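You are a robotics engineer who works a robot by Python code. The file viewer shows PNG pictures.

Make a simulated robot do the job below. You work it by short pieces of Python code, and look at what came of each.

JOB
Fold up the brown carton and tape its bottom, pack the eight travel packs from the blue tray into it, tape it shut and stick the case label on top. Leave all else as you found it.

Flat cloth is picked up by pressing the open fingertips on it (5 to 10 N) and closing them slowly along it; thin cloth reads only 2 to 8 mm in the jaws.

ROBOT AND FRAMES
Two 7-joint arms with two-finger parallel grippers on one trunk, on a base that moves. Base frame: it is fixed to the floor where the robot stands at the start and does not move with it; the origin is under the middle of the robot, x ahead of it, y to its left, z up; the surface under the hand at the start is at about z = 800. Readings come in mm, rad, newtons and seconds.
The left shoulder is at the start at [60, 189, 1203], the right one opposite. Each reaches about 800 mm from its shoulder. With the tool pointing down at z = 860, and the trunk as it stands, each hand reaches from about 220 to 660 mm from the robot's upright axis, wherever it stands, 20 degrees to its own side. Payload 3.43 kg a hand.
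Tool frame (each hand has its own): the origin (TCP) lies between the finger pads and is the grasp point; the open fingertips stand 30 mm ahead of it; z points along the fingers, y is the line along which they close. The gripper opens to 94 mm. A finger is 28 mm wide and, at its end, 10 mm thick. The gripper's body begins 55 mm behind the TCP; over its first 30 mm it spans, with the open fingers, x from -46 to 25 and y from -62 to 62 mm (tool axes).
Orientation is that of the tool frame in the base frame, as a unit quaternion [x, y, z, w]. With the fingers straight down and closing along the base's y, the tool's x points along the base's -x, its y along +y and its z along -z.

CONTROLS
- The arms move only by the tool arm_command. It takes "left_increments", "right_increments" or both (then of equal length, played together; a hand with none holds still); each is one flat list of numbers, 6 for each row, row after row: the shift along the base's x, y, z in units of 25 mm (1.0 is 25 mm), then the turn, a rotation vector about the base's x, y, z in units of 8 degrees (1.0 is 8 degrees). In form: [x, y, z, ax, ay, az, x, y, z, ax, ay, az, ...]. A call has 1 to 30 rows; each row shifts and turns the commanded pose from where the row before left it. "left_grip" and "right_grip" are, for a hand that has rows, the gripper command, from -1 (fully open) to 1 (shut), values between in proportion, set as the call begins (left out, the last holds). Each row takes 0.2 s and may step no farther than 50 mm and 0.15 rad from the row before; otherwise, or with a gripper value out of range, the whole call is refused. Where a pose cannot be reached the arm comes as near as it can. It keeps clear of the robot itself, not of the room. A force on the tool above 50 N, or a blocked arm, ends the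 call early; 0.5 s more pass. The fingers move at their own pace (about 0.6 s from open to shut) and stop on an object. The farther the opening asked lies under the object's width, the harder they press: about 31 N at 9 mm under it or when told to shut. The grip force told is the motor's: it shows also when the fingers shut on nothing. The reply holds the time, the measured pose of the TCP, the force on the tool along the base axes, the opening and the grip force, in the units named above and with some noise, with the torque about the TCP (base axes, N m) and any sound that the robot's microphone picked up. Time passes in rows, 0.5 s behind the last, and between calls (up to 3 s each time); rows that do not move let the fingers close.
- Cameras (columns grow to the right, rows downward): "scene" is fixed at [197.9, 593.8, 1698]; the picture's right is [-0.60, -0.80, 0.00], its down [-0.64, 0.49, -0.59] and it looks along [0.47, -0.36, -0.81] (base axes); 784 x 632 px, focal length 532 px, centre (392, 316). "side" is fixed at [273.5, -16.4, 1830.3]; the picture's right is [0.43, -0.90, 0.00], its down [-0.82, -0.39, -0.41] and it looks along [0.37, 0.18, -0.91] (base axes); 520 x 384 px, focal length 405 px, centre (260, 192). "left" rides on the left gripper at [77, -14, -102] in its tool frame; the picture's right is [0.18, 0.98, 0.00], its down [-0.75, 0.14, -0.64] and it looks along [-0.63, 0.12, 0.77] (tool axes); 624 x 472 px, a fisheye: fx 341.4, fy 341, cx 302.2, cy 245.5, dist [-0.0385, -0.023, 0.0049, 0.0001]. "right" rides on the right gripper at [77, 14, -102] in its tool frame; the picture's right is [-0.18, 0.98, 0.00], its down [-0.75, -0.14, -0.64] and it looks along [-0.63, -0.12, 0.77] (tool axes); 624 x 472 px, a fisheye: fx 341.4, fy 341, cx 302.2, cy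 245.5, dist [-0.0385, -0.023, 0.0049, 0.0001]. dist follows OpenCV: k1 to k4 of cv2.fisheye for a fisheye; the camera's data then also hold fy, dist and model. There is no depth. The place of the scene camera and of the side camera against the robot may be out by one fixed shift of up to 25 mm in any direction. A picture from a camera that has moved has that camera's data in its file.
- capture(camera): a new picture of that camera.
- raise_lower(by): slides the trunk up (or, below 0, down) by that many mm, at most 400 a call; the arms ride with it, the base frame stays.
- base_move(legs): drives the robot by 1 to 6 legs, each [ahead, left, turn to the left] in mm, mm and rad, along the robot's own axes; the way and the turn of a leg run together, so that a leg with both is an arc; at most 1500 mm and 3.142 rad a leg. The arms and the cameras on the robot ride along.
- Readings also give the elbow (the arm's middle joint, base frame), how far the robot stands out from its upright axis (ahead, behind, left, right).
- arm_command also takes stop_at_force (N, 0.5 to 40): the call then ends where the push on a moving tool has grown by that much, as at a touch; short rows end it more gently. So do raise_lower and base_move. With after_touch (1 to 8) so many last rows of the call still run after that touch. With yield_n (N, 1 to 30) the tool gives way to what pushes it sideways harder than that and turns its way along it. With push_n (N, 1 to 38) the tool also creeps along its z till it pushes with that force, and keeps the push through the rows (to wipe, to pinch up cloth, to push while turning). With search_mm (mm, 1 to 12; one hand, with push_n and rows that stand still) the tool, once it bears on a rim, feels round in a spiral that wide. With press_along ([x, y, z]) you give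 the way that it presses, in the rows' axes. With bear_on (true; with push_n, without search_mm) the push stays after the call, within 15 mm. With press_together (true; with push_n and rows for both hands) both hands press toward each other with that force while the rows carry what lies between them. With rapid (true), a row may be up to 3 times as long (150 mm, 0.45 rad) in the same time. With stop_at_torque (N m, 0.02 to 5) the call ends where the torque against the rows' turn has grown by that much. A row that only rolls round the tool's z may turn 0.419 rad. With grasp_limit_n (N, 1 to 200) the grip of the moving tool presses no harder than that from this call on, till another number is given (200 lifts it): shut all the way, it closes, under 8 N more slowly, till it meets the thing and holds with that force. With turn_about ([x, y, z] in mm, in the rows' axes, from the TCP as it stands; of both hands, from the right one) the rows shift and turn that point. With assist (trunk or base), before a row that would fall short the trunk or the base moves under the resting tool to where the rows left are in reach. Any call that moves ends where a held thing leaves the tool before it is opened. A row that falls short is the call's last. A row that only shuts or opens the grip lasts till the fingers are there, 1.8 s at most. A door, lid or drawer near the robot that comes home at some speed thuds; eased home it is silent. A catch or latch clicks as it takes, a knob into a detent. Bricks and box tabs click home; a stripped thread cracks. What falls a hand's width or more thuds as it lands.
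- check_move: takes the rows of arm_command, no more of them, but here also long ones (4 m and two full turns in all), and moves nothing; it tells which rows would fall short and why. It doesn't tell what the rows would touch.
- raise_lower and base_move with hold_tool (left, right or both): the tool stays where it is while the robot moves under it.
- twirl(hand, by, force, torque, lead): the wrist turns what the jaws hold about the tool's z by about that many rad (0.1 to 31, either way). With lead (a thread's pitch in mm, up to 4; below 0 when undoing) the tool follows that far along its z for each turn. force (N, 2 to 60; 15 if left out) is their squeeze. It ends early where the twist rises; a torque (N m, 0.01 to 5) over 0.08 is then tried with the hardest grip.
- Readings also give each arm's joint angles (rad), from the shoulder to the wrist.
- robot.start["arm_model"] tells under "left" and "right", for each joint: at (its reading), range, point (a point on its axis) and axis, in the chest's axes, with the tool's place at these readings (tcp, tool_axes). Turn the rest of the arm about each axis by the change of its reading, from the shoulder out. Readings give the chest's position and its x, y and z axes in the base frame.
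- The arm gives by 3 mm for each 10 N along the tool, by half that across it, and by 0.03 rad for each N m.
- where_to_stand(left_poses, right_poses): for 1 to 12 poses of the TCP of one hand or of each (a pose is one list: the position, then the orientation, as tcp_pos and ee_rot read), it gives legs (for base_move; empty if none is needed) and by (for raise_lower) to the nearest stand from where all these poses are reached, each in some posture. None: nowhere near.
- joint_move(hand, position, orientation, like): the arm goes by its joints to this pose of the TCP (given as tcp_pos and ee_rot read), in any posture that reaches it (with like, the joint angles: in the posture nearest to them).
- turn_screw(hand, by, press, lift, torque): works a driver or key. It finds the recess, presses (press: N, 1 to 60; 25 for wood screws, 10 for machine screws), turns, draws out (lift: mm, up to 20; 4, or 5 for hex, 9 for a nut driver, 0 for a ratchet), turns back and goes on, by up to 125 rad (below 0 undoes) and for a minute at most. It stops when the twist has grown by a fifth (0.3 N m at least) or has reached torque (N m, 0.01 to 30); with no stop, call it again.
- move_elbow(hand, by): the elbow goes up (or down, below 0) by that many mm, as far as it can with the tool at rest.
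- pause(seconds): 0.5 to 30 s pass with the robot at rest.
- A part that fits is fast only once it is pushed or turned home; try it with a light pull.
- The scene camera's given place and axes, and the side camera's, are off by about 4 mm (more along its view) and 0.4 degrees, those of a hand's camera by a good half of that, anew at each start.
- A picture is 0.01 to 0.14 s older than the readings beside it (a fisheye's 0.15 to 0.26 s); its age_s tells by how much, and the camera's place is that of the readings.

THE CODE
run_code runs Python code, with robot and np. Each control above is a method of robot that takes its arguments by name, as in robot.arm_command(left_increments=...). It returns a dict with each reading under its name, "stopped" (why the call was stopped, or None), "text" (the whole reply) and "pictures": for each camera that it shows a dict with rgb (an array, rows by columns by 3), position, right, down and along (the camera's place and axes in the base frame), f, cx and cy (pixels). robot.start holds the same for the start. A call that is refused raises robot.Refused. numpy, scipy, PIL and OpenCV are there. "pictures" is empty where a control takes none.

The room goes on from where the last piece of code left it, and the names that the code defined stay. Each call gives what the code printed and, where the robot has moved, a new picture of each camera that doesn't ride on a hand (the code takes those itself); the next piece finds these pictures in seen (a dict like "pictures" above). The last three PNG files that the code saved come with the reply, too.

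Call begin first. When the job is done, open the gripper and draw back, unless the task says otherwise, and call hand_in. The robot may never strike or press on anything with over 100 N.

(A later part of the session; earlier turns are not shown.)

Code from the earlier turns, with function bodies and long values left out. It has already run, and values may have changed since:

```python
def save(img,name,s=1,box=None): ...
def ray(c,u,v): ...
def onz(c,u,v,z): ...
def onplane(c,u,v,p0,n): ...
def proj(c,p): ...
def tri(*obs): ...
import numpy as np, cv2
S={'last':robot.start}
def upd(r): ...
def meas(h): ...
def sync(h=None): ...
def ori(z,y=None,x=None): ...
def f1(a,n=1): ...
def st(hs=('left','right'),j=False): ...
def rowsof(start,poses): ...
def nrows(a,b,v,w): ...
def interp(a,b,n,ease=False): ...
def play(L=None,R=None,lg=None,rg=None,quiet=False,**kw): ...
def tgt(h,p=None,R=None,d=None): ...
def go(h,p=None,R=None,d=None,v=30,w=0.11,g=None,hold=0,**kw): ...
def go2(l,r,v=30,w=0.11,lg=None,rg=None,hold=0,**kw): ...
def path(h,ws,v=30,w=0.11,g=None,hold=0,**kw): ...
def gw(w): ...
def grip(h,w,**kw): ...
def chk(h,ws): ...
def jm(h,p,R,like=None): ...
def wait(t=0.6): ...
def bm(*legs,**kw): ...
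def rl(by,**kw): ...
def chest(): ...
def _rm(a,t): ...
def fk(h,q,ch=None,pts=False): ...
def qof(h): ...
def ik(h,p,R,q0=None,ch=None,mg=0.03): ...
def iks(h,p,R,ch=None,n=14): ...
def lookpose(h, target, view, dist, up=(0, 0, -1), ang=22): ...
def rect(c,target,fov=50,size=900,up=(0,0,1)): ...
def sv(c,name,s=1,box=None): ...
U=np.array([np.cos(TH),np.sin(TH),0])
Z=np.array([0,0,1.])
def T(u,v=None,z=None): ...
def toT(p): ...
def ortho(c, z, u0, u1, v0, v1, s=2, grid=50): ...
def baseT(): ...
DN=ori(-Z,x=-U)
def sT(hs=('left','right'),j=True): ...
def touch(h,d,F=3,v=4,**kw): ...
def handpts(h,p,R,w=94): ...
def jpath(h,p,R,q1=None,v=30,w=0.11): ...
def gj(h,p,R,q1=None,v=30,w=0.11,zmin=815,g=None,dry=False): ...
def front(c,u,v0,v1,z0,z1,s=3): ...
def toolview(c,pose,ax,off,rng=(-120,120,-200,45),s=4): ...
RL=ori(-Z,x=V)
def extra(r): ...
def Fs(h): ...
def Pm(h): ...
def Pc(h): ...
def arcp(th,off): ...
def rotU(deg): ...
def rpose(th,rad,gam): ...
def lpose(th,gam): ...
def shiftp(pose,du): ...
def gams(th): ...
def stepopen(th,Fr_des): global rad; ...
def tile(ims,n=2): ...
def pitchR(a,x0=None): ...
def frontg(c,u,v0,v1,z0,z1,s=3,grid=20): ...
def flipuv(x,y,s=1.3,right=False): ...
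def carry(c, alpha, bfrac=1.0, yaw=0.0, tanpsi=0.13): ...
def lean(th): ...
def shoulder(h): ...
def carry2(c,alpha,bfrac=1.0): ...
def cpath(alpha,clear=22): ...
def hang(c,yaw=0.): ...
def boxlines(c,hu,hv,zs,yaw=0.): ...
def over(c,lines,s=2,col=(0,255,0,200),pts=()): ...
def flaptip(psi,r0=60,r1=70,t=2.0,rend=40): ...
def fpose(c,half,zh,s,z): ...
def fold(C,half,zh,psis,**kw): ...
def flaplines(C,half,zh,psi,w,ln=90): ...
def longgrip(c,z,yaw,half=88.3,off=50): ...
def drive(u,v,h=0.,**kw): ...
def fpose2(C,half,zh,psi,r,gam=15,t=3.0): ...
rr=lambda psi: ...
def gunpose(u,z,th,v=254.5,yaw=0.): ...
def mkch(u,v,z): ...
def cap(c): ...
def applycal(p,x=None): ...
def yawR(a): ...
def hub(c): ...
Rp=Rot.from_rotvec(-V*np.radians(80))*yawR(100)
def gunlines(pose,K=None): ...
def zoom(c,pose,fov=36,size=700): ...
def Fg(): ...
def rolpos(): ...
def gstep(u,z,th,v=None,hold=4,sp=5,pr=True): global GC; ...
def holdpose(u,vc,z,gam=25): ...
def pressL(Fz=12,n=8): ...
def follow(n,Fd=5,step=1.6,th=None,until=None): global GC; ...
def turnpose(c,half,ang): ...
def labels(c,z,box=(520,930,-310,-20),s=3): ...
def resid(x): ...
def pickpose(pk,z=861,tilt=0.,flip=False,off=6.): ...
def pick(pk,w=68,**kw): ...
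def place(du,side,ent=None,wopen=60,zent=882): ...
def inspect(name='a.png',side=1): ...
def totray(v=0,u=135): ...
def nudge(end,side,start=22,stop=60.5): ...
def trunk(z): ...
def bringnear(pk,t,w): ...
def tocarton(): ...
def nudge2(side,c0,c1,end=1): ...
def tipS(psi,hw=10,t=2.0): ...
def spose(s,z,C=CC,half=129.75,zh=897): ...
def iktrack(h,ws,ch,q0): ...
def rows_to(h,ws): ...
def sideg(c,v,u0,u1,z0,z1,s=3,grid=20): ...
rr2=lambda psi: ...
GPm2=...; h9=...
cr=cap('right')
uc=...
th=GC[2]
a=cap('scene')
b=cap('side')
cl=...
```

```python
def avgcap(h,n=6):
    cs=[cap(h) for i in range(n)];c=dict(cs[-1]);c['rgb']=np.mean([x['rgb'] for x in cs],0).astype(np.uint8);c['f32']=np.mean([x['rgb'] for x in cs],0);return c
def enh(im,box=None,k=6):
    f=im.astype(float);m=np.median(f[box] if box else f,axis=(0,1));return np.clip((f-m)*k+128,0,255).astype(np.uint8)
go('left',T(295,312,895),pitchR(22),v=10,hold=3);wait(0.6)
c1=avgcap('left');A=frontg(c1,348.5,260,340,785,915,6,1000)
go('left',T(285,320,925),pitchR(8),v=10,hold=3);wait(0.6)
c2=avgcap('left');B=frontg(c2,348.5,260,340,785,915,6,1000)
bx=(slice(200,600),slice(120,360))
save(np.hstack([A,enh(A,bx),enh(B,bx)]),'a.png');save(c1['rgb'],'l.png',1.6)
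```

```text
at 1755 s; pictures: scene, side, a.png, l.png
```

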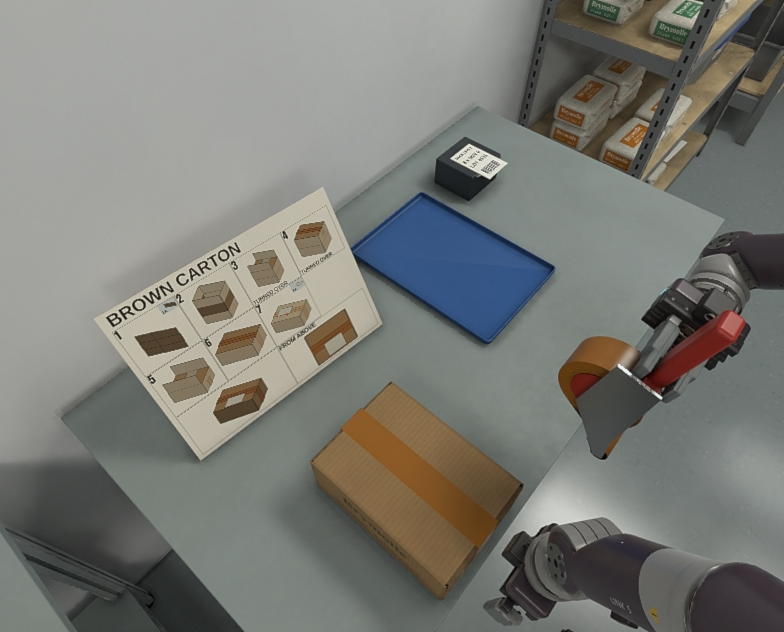

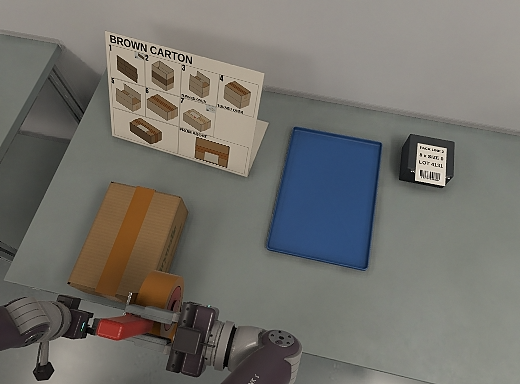

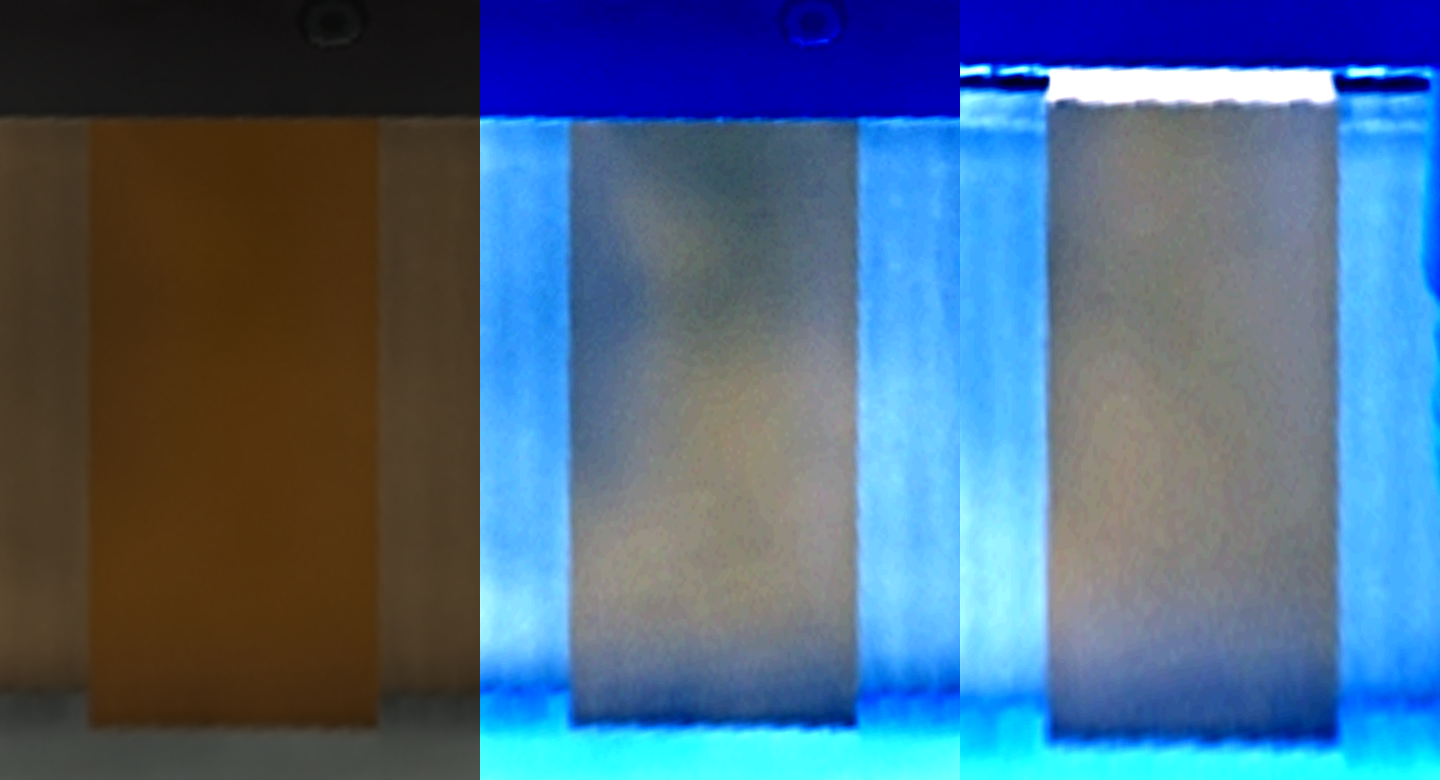

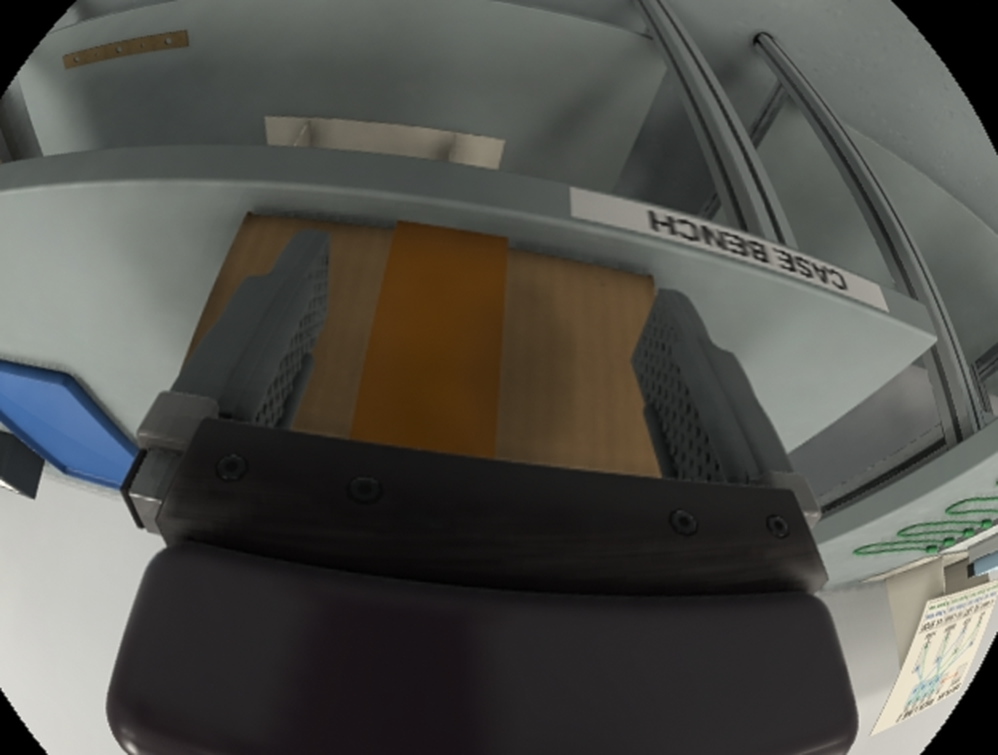

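```python
go('left',T(280,340,1000),DN,v=15);go('left',T(260,470,1040),DN)
go('right',*gunpose(290,1000,0,85),v=20,w=0.07)
drive(120,340)
go('left',T(580,445,1000),RL);go('left',T(655,355,955),yawR(25),v=20);wait(0.6);sT()
cl=cap('left');save(frontg(cl,610.5,195,405,780,930,4),'a.png');save(cl['rgb'],'l.png',1.6)
```

```text
baseT [118.565, 342.070, 0.002]
L uvz [655.0, 355.9, 953.8] err [0.0, 0.9, -1.2] 0.4deg F [-0.5, -0.6, 0.5] T [-0.03, -0.00, 0.01] w 93.8 g 0.0 q [-0.35, 0.82, 0.24, 1.18, 0.00, 0.90, -2.35]
R uvz [575.4, 117.3, 1185.5] err [-0.1, -0.4, -0.1] 0.3deg F [0.9, 0.8, -5.1] T [-0.03, 0.06, -0.01] w 26.1 g 30.4 q [0.54, 0.52, 0.52, 1.24, -1.94, -1.98, 0.78]
at 1770 s; pictures: scene, side, a.png, l.png
```

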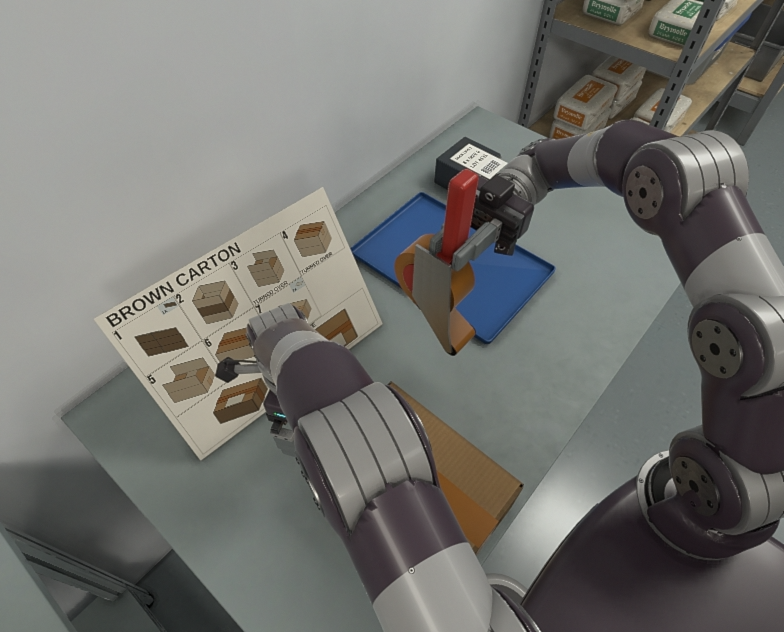

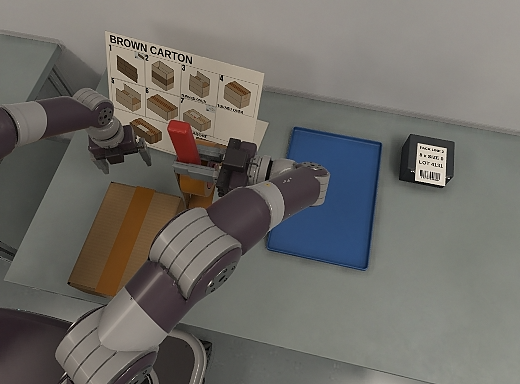

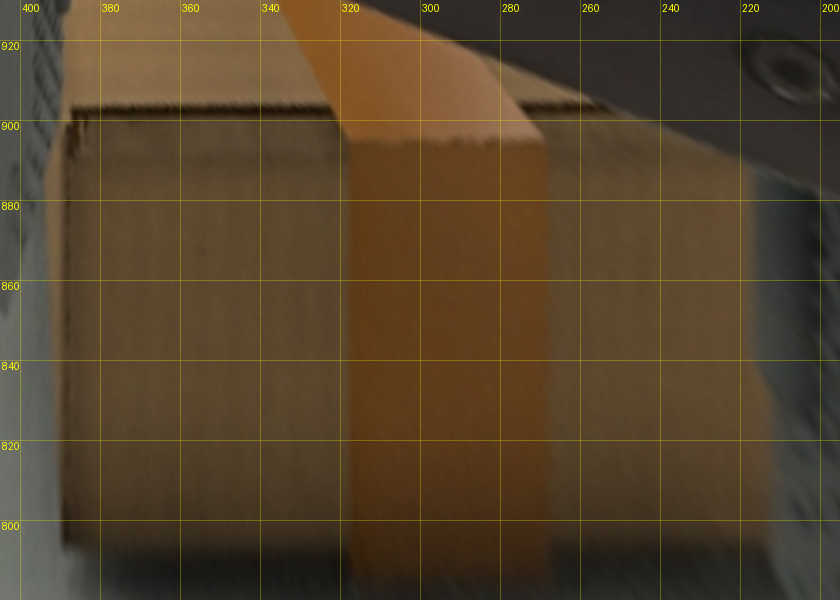

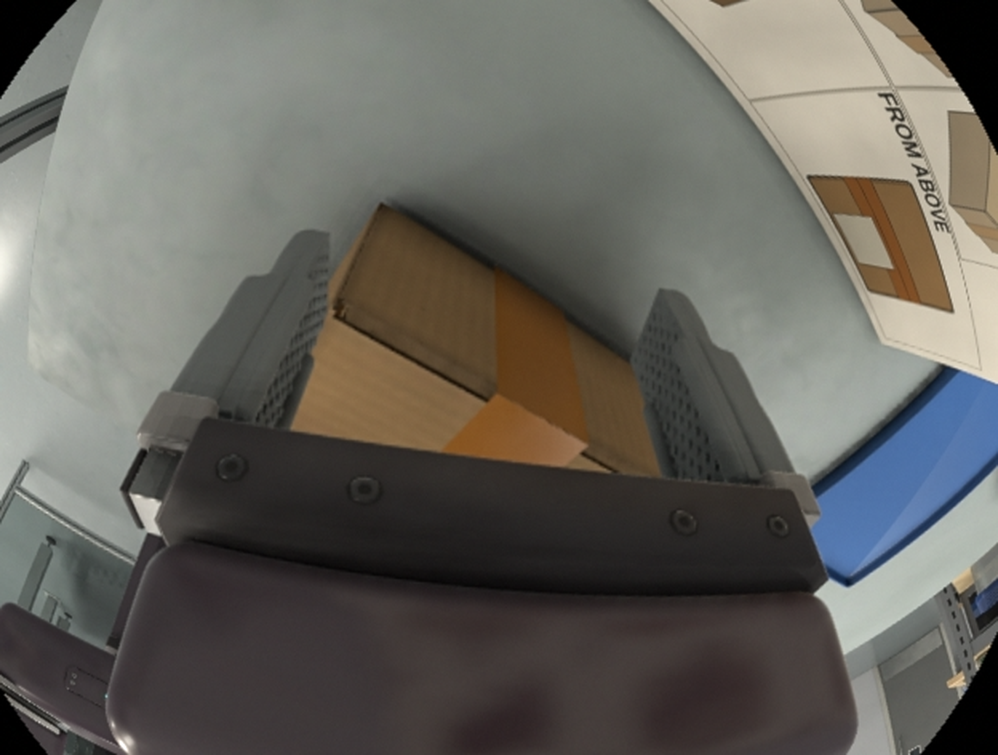

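```python
go('left',T(590,440,1005),RL,v=20);go('left',T(450,560,1020),DN)
trunk(1235)
drive(30,340);drive(30,-240);drive(100,-240)
go('right',T(520,-430,1200),ori(U,x=-Z),v=20,w=0.08)
go('right',T(520,-430,1150),Rp,v=20,w=0.08)
go('right',T(490,-430,1080),yawR(100),v=20,w=0.08);sT('right')
go('right',GPm2[0]+Z*120,GPm2[1],v=20,w=0.09);go('right',GPm2[0]+Z*25,GPm2[1],v=15,hold=3);sT('right')
h10=cap('right');print(hub(h10),hub(h9))
save(np.hstack([h9['rgb'],h10['rgb']]),'a.png')
```

```text
baseT [29.874, 339.760, 0.000]
baseT [27.412, -240.423, -0.001]
baseT [101.862, -245.777, 0.000]
R uvz [489.3, -430.7, 1080.0] err [-0.7, -0.7, 0.0] 0.4deg F [-1.2, -1.4, -4.7] T [-0.25, -0.13, 0.03] w 26.1 g 30.5 q [-0.01, 0.29, 0.30, 2.04, 0.01, 0.51, 1.40]
R uvz [569.8, -541.2, 860.8] err [0.8, -0.8, 0.1] 0.3deg F [-0.0, -0.1, -3.9] T [-0.14, 0.26, 0.01] w 26.1 g 30.4 q [0.26, 1.06, 0.35, 1.40, 0.00, 0.34, 2.71]
((163.54493713378906, 52.45243453979492), (229.55795288085938, 243.09059143066406)) ((163.29556274414062, 49.967227935791016), (230.9693145751953, 250.87416076660156))
at 1806 s; pictures: scene, side, a.png
```

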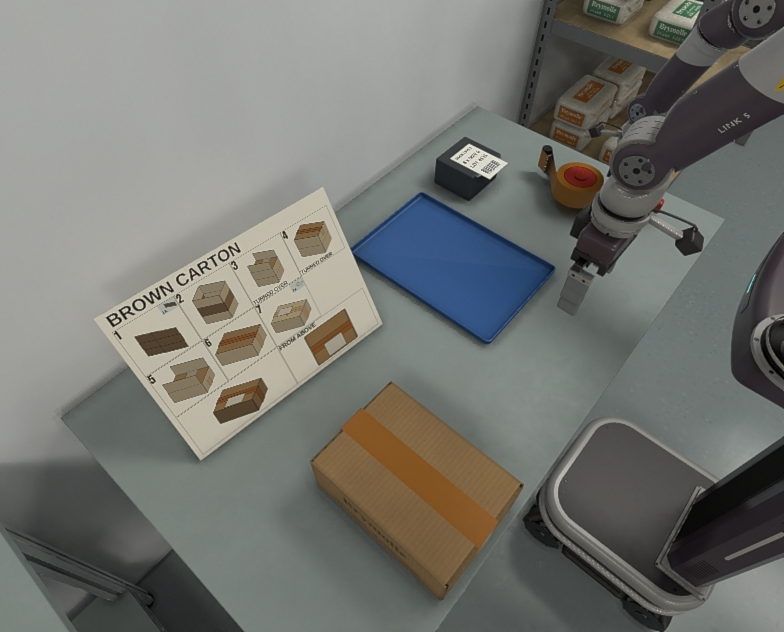

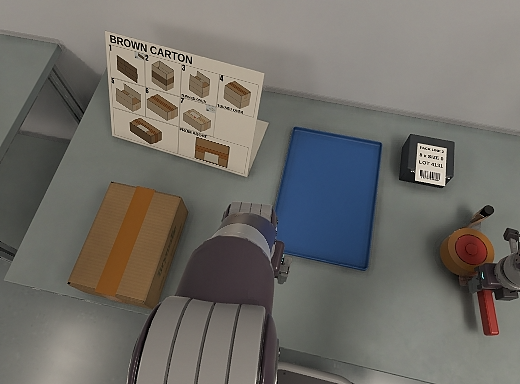

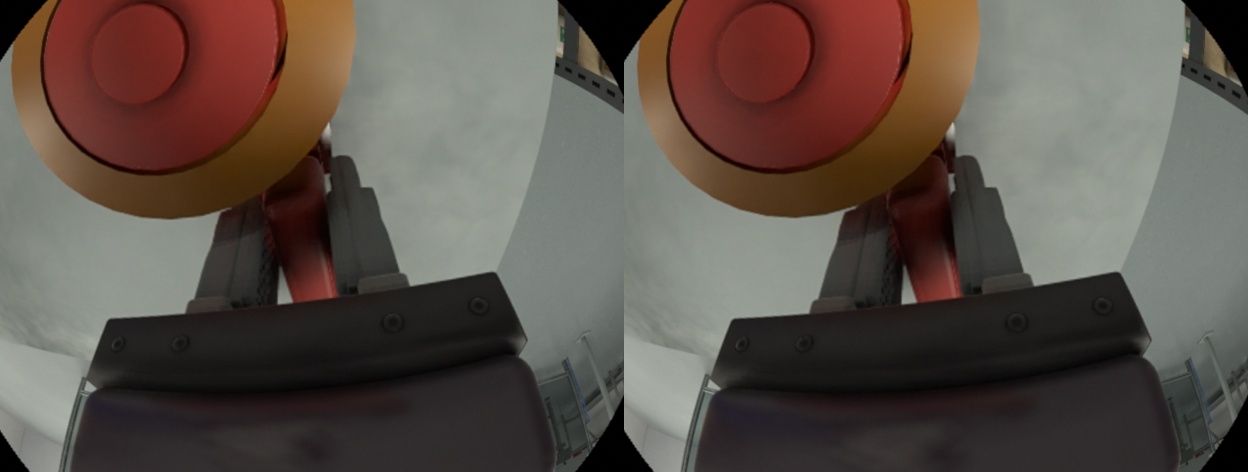

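```python
go('right',GPm2[0]+Z*8,GPm2[1],v=6,hold=2)
r=go('right',d=-Z*12,v=2,stop_at_force=3.5);sT('right')
go('right',g=gw(46),hold=4);sT('right');wait(0.5);sync('right')
go('right',d=Z*120,v=15)
go('right',T(520,-480,1040),yawR(100),g=-1);go('right',T(520,-420,1040),DN);sT()
LV=[]
for p,R in [(T(700,-370,990),pitchR(20)),(T(720,-320,950),pitchR(30)),(T(720,-430,950),pitchR(30))]:
    go('right',p,R,v=20,hold=2);wait(0.6);LV.append(cap('right'));sT('right')
save(tile([c['rgb'] for c in LV]),'a.png')
```

```text
STOPPED: stopped in row 5 (right hand): the force on the tool changed by as much as was asked; the commanded pose now lies on the row's line, as far along as the tool got
R uvz [569.9, -539.7, 837.6] err [0.0, 0.0, 0.0] 0.0deg F [-0.2, 0.5, -3.0] T [-0.18, 0.24, 0.00] w 26.1 g 30.9 q [0.26, 1.13, 0.35, 1.35, 0.00, 0.32, 2.71]
R uvz [570.1, -539.3, 837.6] err [0.2, 0.5, 0.0] 0.0deg F [0.1, -0.2, 0.1] T [0.01, -0.01, 0.00] w 46.2 g 0.0 q [0.26, 1.13, 0.35, 1.34, 0.00, 0.32, 2.71]
L uvz [433.3, -22.5, 1109.1] err [-0.5, 1.5, 0.7] 0.1deg F [0.2, 0.6, -0.8] T [-0.00, -0.05, 0.03] w 93.8 g 0.1 q [0.12, -0.06, 0.54, 2.09, 0.00, 0.57, -0.12]
R uvz [519.0, -421.8, 1040.0] err [-1.0, -1.8, 0.0] 0.4deg F [0.1, -0.0, -0.6] T [-0.02, 0.02, 0.01] w 93.9 g 0.0 q [-0.03, 0.43, 0.38, 1.86, 0.01, 0.47, 0.03]
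R uvz [699.5, -370.8, 988.8] err [-0.5, -0.8, -1.2] 0.4deg F [0.7, 0.7, 0.1] T [-0.03, 0.01, 0.02] w 93.9 g 0.1 q [-0.13, 0.85, 0.30, 1.33, -0.13, 0.31, 0.25]
R uvz [719.7, -322.3, 949.0] err [-0.3, -2.3, -1.0] 0.2deg F [-0.2, -0.3, -0.5] T [-0.00, 0.03, 0.01] w 93.9 g 0.1 q [-0.24, 0.84, 0.65, 1.02, -0.75, 0.17, 0.95]
R uvz [720.3, -432.0, 949.3] err [0.3, -2.0, -0.7] 0.2deg F [0.4, 0.4, -0.3] T [0.02, 0.01, 0.02] w 93.9 g 0.0 q [-0.00, 0.94, 0.35, 1.33, -0.72, -0.01, 0.71]
at 1827 s; pictures: scene, side, a.png
```

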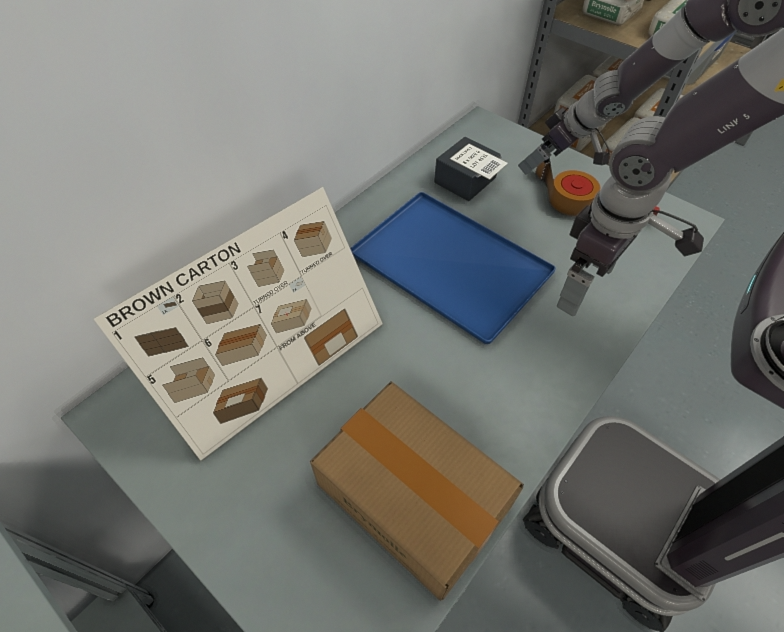

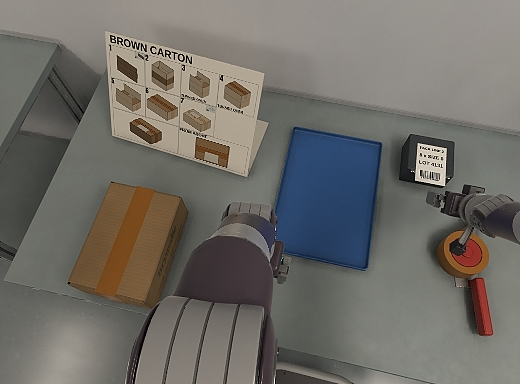

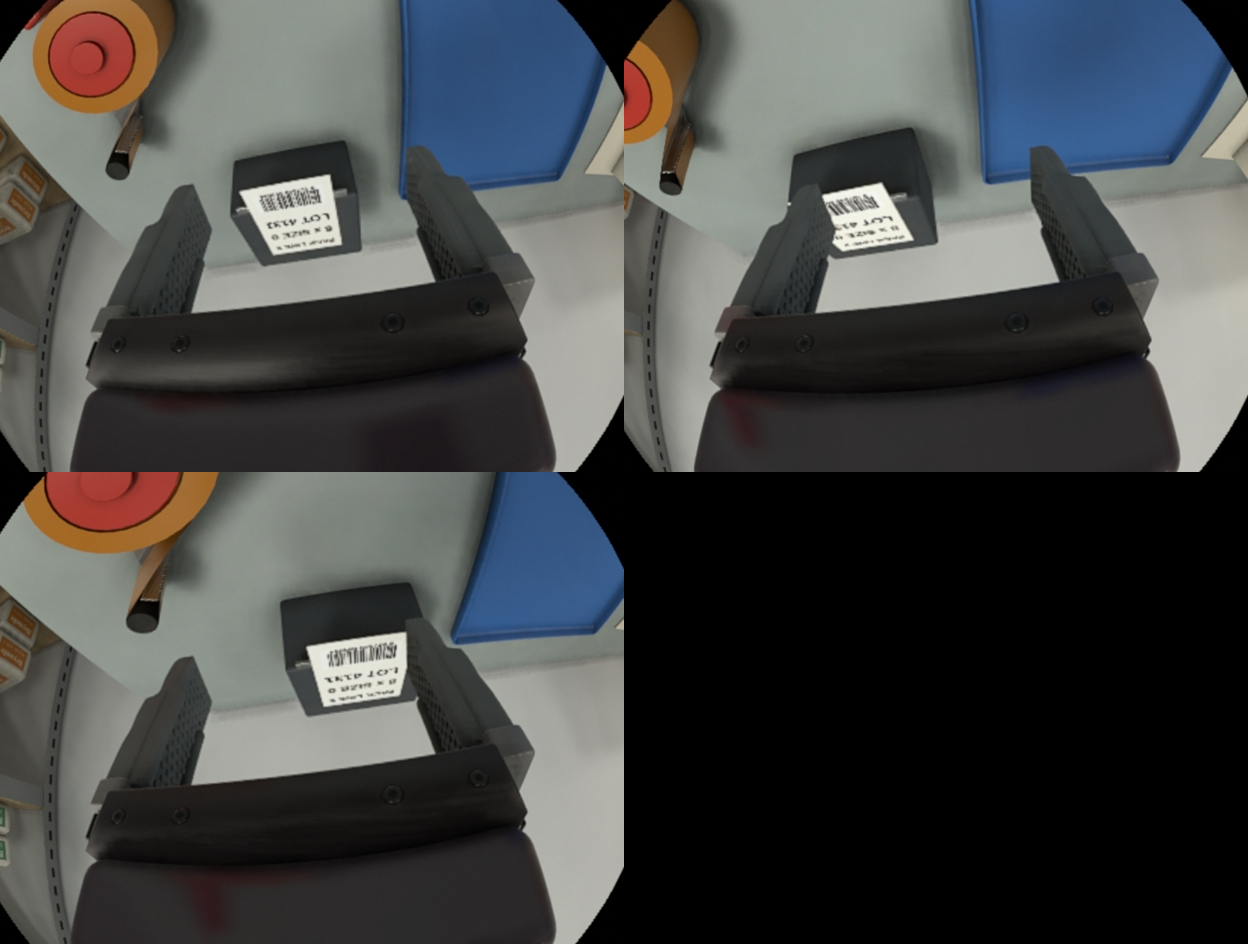

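```python
for p,R in [(T(745,-385,945),pitchR(30)),(T(790,-365,975),pitchR(22)),(T(760,-350,940),pitchR(35)),(T(740,-370,915),pitchR(48))]:
    go('right',p,R,v=15,hold=2);wait(0.6);LV.append(cap('right'));sT('right')
def quad(c):
    im=c['rgb'].astype(float);g=im.min(2)
    ctr=proj(c,T(860,-370,868));x,y=int(ctr[0]),int(ctr[1])
    up=cv2.resize(g,None,fx=4,fy=4,interpolation=cv2.INTER_CUBIC)
    win=up[4*y-60:4*y+60,4*x-80:4*x+80];thr=np.percentile(win,85)*0.72
    m=(up>thr).astype(np.uint8);m=cv2.morphologyEx(m,cv2.MORPH_OPEN,np.ones((5,5),np.uint8))
    cs,_=cv2.findContours(m,cv2.RETR_EXTERNAL,cv2.CHAIN_APPROX_NONE)
    k=[k for k in cs if cv2.pointPolygonTest(cv2.convexHull(k),(4.*x,4.*y),False)>0 ];k=min(k,key=cv2.contourArea)
    return (k[:,0]+0.5)/4-0.5
ims=[]
for c in LV:
    x,y=proj(c,T(860,-370,868));x=int(x);y=int(y)
    im=cv2.resize(c['rgb'][y-75:y+65,x-90:x+90],None,fx=3,fy=3,interpolation=cv2.INTER_CUBIC);ims.append(im);print(x-90,y-75)
save(tile(ims,3),'a.png')
```

```text
R uvz [745.3, -387.4, 944.6] err [0.3, -2.4, -0.4] 0.2deg F [0.3, -0.2, 0.1] T [0.02, -0.00, -0.02] w 93.9 g 0.0 q [-0.10, 1.10, 0.15, 1.31, -0.61, 0.07, 0.69]
R uvz [790.0, -366.8, 974.6] err [0.0, -1.8, -0.4] 0.3deg F [-0.2, -0.3, -0.3] T [-0.03, -0.00, -0.01] w 93.9 g 0.0 q [-0.12, 1.36, -0.17, 1.01, -0.08, 0.55, 0.18]
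R uvz [759.0, -350.9, 939.3] err [-1.0, -0.9, -0.7] 0.2deg F [0.3, 1.4, 0.1] T [-0.02, 0.00, 0.01] w 93.9 g 0.1 q [-0.17, 1.04, 0.38, 1.09, -1.37, 0.10, 1.51]
R uvz [740.1, -370.7, 914.9] err [0.1, -0.7, -0.1] 0.3deg F [0.1, -0.2, 0.5] T [-0.03, -0.01, -0.01] w 93.9 g 0.1 q [-0.14, 0.81, 1.50, 0.02, -1.75, 0.10, 1.85]
232 137
171 136
299 117
245 117
211 79
194 106
223 105
at 1835 s; pictures: scene, side, a.png
```

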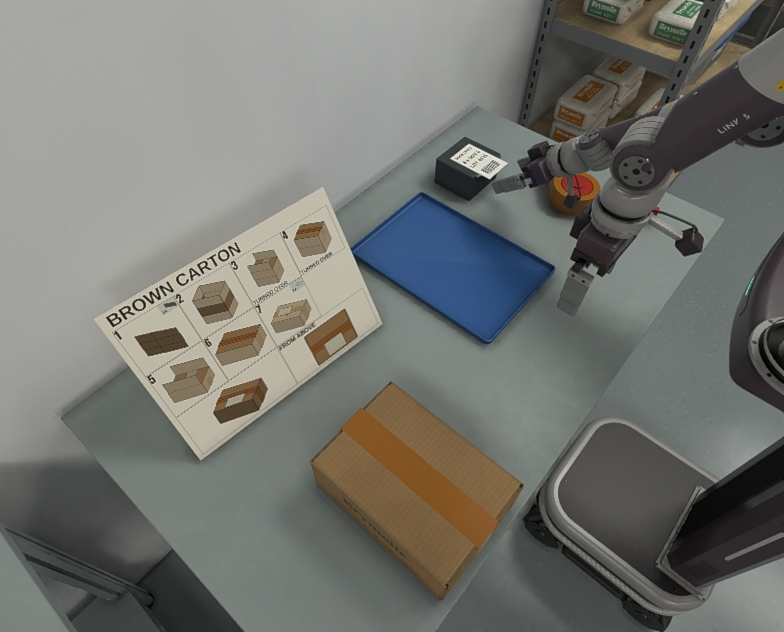

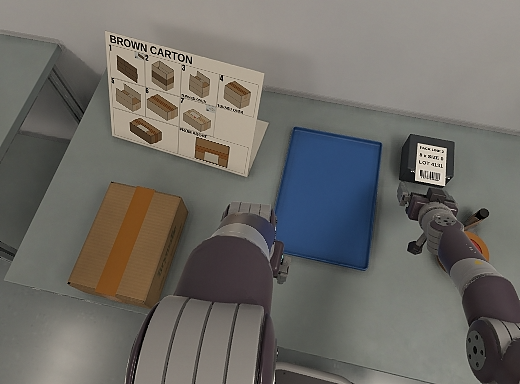

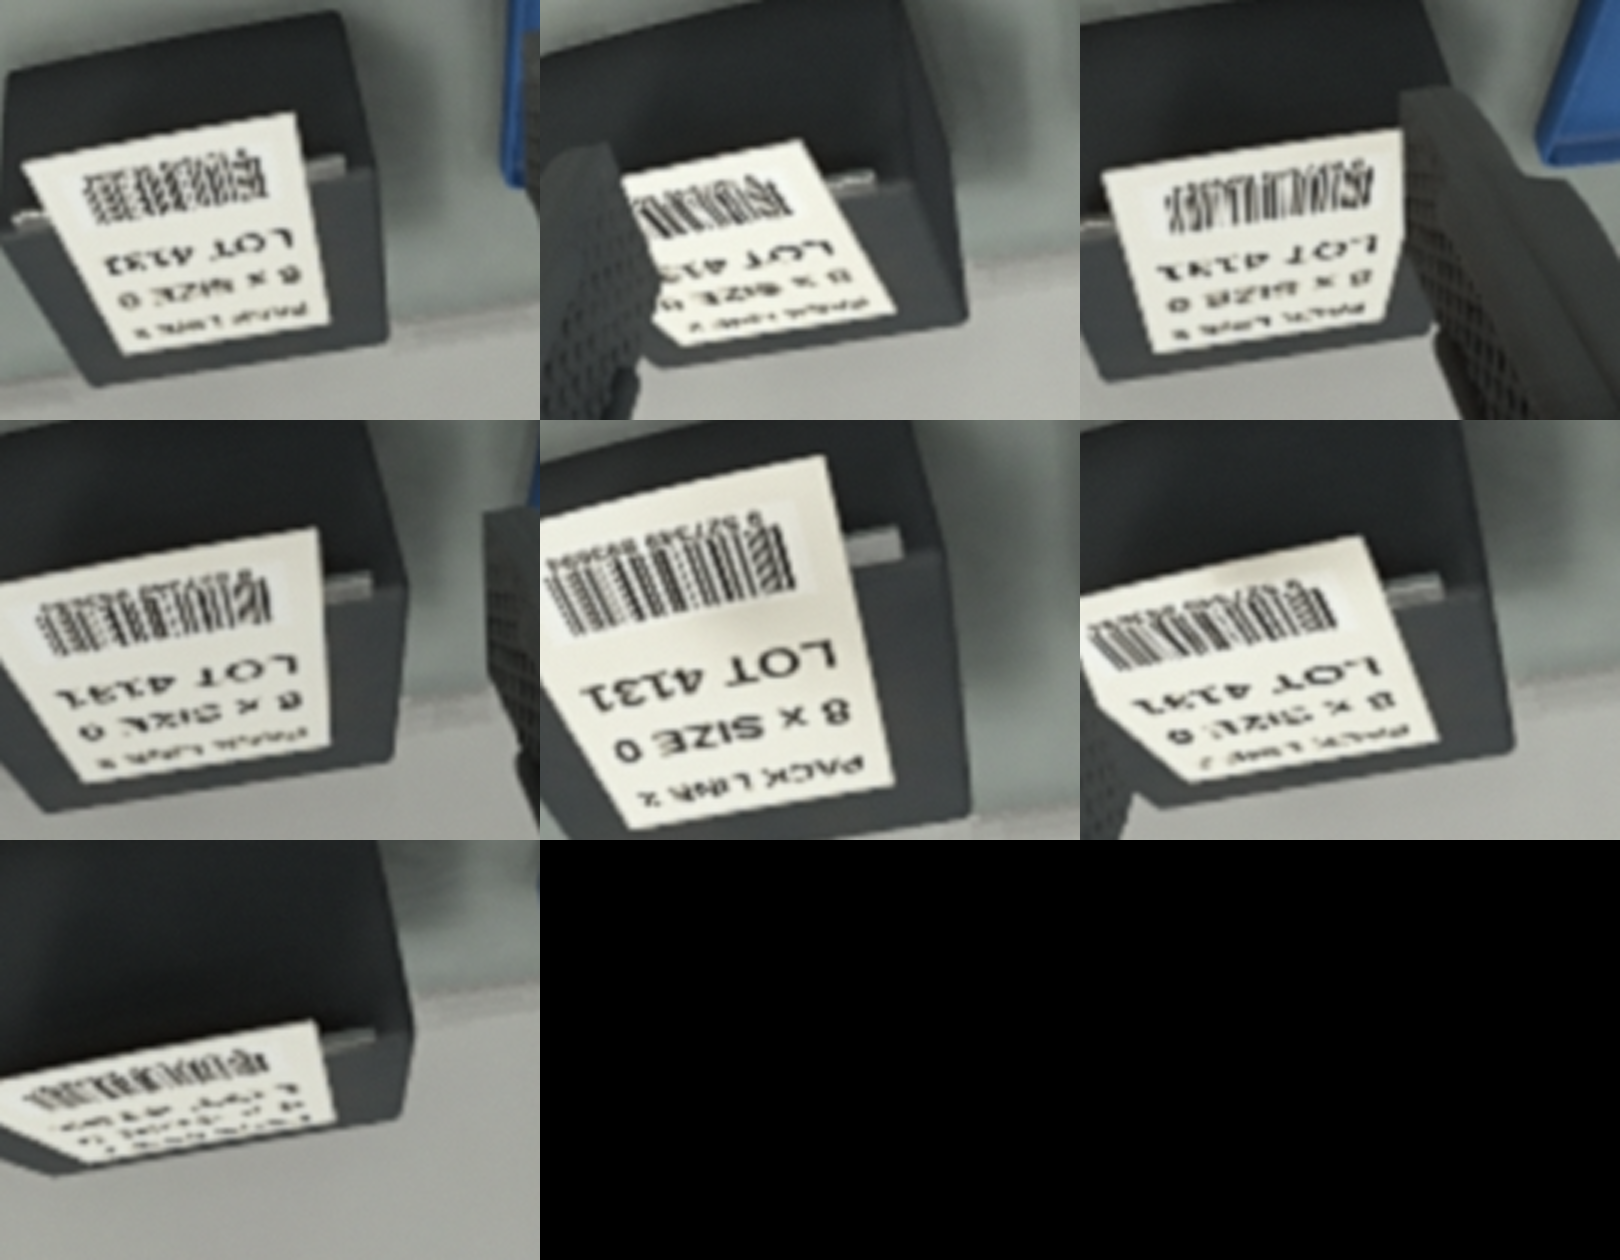

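```python
OFF=[(232,137),(171,136),(299,117),(245,117),(211,79),(194,106),(223,105)]
def ob(i,x,y): return (LV[i],OFF[i][0]+(x+0.5)/3-0.5,OFF[i][1]+(y+0.5)/3-0.5)
from scipy.optimize import least_squares
def tri2(obs,x0=(850,-370,868)):
    f=lambda x: np.concatenate([proj(c,T(*x))-[a,b] for c,a,b in obs])
    s=least_squares(f,x0);return s.x,np.abs(s.fun).max()
pts={'nl':[ob(0,294,113),ob(1,261,140),ob(3,317,108),ob(4,284,35),ob(5,283,115),ob(6,314,180)],
'nr':[ob(0,22,162),ob(2,24,171)],
'fl':[ob(0,329,324),ob(1,357,314),ob(2,304,318),ob(3,330,325),ob(4,354,365),ob(5,359,321),ob(6,337,282)],
'fr':[ob(0,125,356),ob(1,144,347),ob(2,74,353),ob(3,84,364),ob(4,91,410),ob(5,114,363),ob(6,92,325)],
'bar_nl':[ob(0,344,157),ob(1,331,171),ob(3,371,153),ob(4,357,107),ob(5,358,154),ob(6,373,190)],
'box_nl':[ob(0,376,166),ob(1,366,178),ob(3,405,168),ob(4,402,123),ob(5,402,165)],
'box_fl':[ob(0,389,342),ob(1,428,320),ob(3,392,341),ob(4,431,396),ob(5,435,331),ob(6,402,276)]}
LP={}
for k,o in pts.items():
    x,e=tri2(o);LP[k]=x;print(k,f1(x),round(e,1))
save(ortho(LV[4],LP['fl'][2],790,960,-440,-290,5,10),'a.png')
```

```text
nl [800.2, -357.3, 874.5] 1.0
nr [798.8, -433.2, 876.1] 0.2
fl [913.0, -356.5, 875.6] 1.2
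fr [914.7, -432.3, 875.6] 1.7
bar_nl [824.1, -345.6, 872.2] 1.0
box_nl [828.3, -337.2, 874.3] 1.5
box_fl [939.9, -335.6, 872.3] 0.8
at 1835 s; pictures: a.png
```

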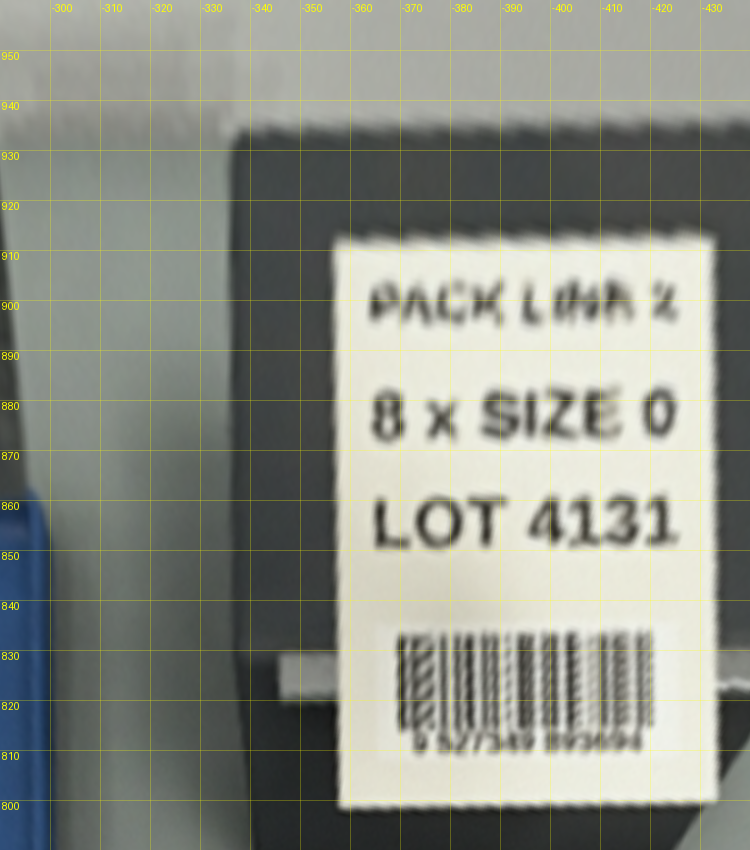

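```python
def labR(yaw=-8,pit=0):
    a=np.radians(yaw);b=np.radians(pit);z=T(np.cos(a)*np.cos(b),np.sin(a)*np.cos(b),-np.sin(b));x=T(-np.sin(a),np.cos(a),0)
    return ori(z,x=x)
go('right',T(690,-380,1000),pitchR(40),v=20)
sT('right')
RLb=labR()
q,e=ik('right',T(700,-380,1010),RLb,np.array([-0.1,0.5,0.7,1.5,0,-1.1,1.57]));print(f1(q,2),e)
q_,e_=ik('right',T(700,-380,1010),RLb,np.array([-0.1,0.5,0.7,1.5,0,-1.1,-1.57]));print(f1(q_,2),e_)
print(toT(RLb.apply([0,1,0])))
qq=q if e<e_ else q_
for bz in(1235,1170):
    print(bz,ik('right',T(786,-386,875.5),RLb,qq,mkch(102,-246,bz)))
```

```text
R uvz [689.3, -382.0, 998.8] err [-0.7, -2.0, -1.2] 0.2deg F [-0.3, -0.1, -1.1] T [0.02, 0.05, 0.02] w 93.9 g 0.1 q [-0.13, 0.28, 1.36, 0.81, -1.72, 0.08, 1.82]
[-0.24, 0.92, 0.81, 1.28, 0.38, -1.45, 1.52] 0.00040962088393002593
[-0.23, 0.71, 1.63, 0.19, -2.69, 0.93, -1.83] 38.97591703194317
[0. 0. 1.]
1235 (array([-0.2,  1.7,  0.3,  0.6,  0.4, -1.1,  1.4]), np.float64(0.0014544858144565093))
1170 (array([-0.2,  1.4,  0.5,  0.9,  0.3, -1.2,  1.4]), np.float64(0.0006287959178684826))
at 1836 s; pictures: scene, side
```

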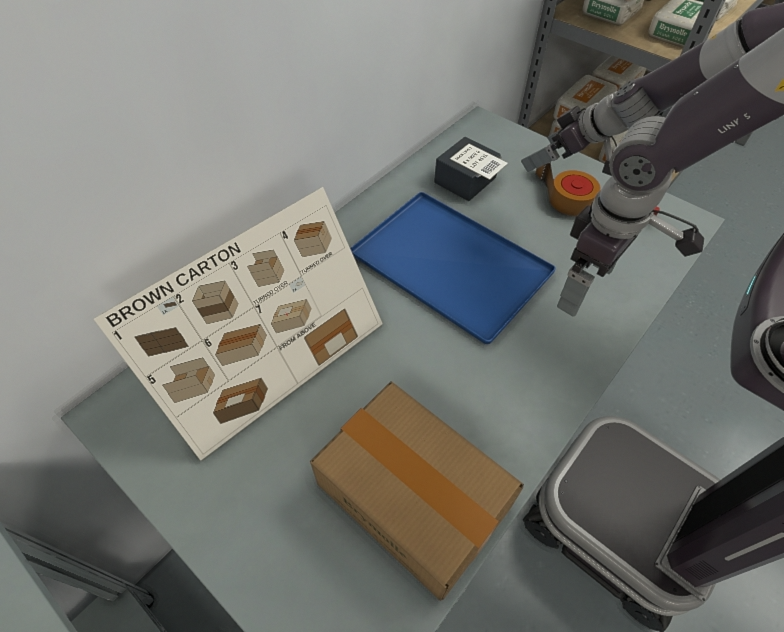

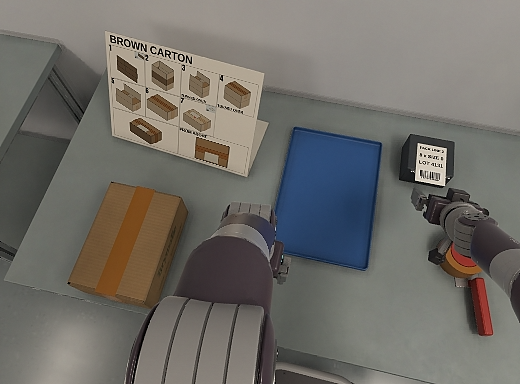

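```python
go('right',T(670,-380,1070),pitchR(40),v=20,g=gw(26))
q,e=ik('right',T(690,-380,1080),RLb,np.array([-0.24,0.7,0.8,1.4,0.38,-1.4,1.52]));print(f1(q,2),e)
jm('right',T(690,-380,1080),RLb,like=[float(x) for x in q]);sT('right')
trunk(1170);sT()
```

```text
[-0.25, 0.65, 0.84, 1.48, 0.39, -1.42, 1.51] 5.165332402725198e-05
R uvz [689.6, -380.6, 1079.4] err [-0.4, -0.6, -0.6] 0.2deg F [-0.2, -1.0, -0.8] T [-0.03, -0.01, 0.01] w 25.6 g 0.1 q [-0.25, 0.62, 0.94, 1.40, 0.38, -1.41, 1.50]
L uvz [434.0, -21.7, 1033.3] err [0.0, 0.0, 0.0] 0.0deg F [-0.5, -0.3, 0.2] T [0.02, 0.04, 0.04] w 93.8 g 0.1 q [0.12, -0.08, 0.59, 2.06, 0.00, 0.57, -0.12]
R uvz [690.1, -379.2, 1004.2] err [0.0, 0.0, 0.0] 0.0deg F [-0.2, 1.1, -0.4] T [0.00, 0.00, -0.02] w 25.6 g 0.1 q [-0.25, 0.62, 0.93, 1.40, 0.39, -1.40, 1.50]
at 1842 s; pictures: scene, side
```

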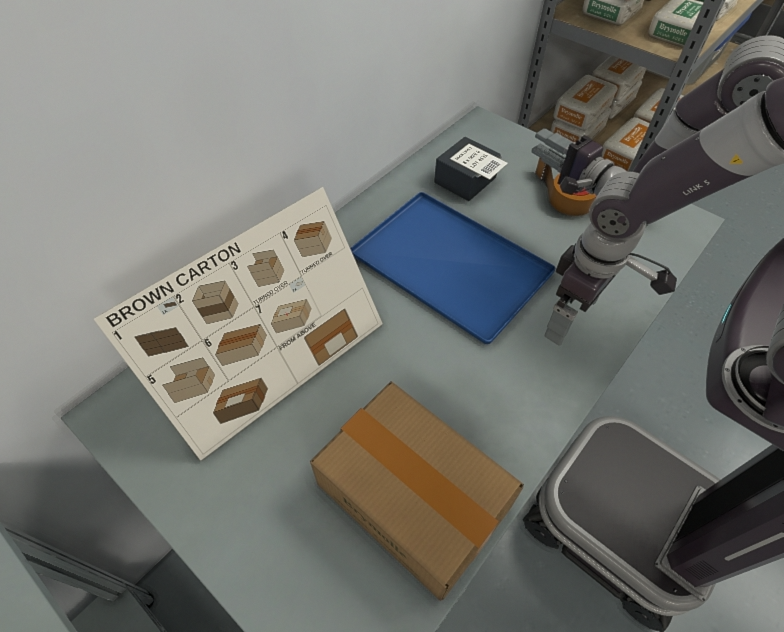

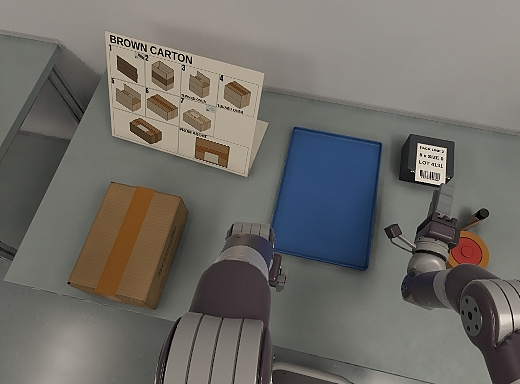

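```python
def tipose(u,v,z,R): return T(u,v,z)-R.apply([0,0,30]),R
go('right',*tipose(775,-368,950,RLb),v=15)
r=go('right',*tipose(775,-368,876,RLb),v=6,stop_at_force=4);wait(0.6);sT('right')
c=cap('right');save(c['rgb'],'a.png',1.6)
b=cap('side');save(cv2.resize(b['rgb'][120:340,350:520],None,fx=4,fy=4,interpolation=cv2.INTER_CUBIC),'b.png')
```

```text
R uvz [744.5, -363.4, 877.0] err [-0.8, 0.4, 1.0] 0.4deg F [-0.3, 0.4, 0.1] T [0.03, -0.01, -0.02] w 25.6 g 0.0 q [-0.25, 1.24, 0.73, 0.89, 0.39, -1.31, 1.46]
at 1848 s; pictures: scene, side, a.png, b.png
```

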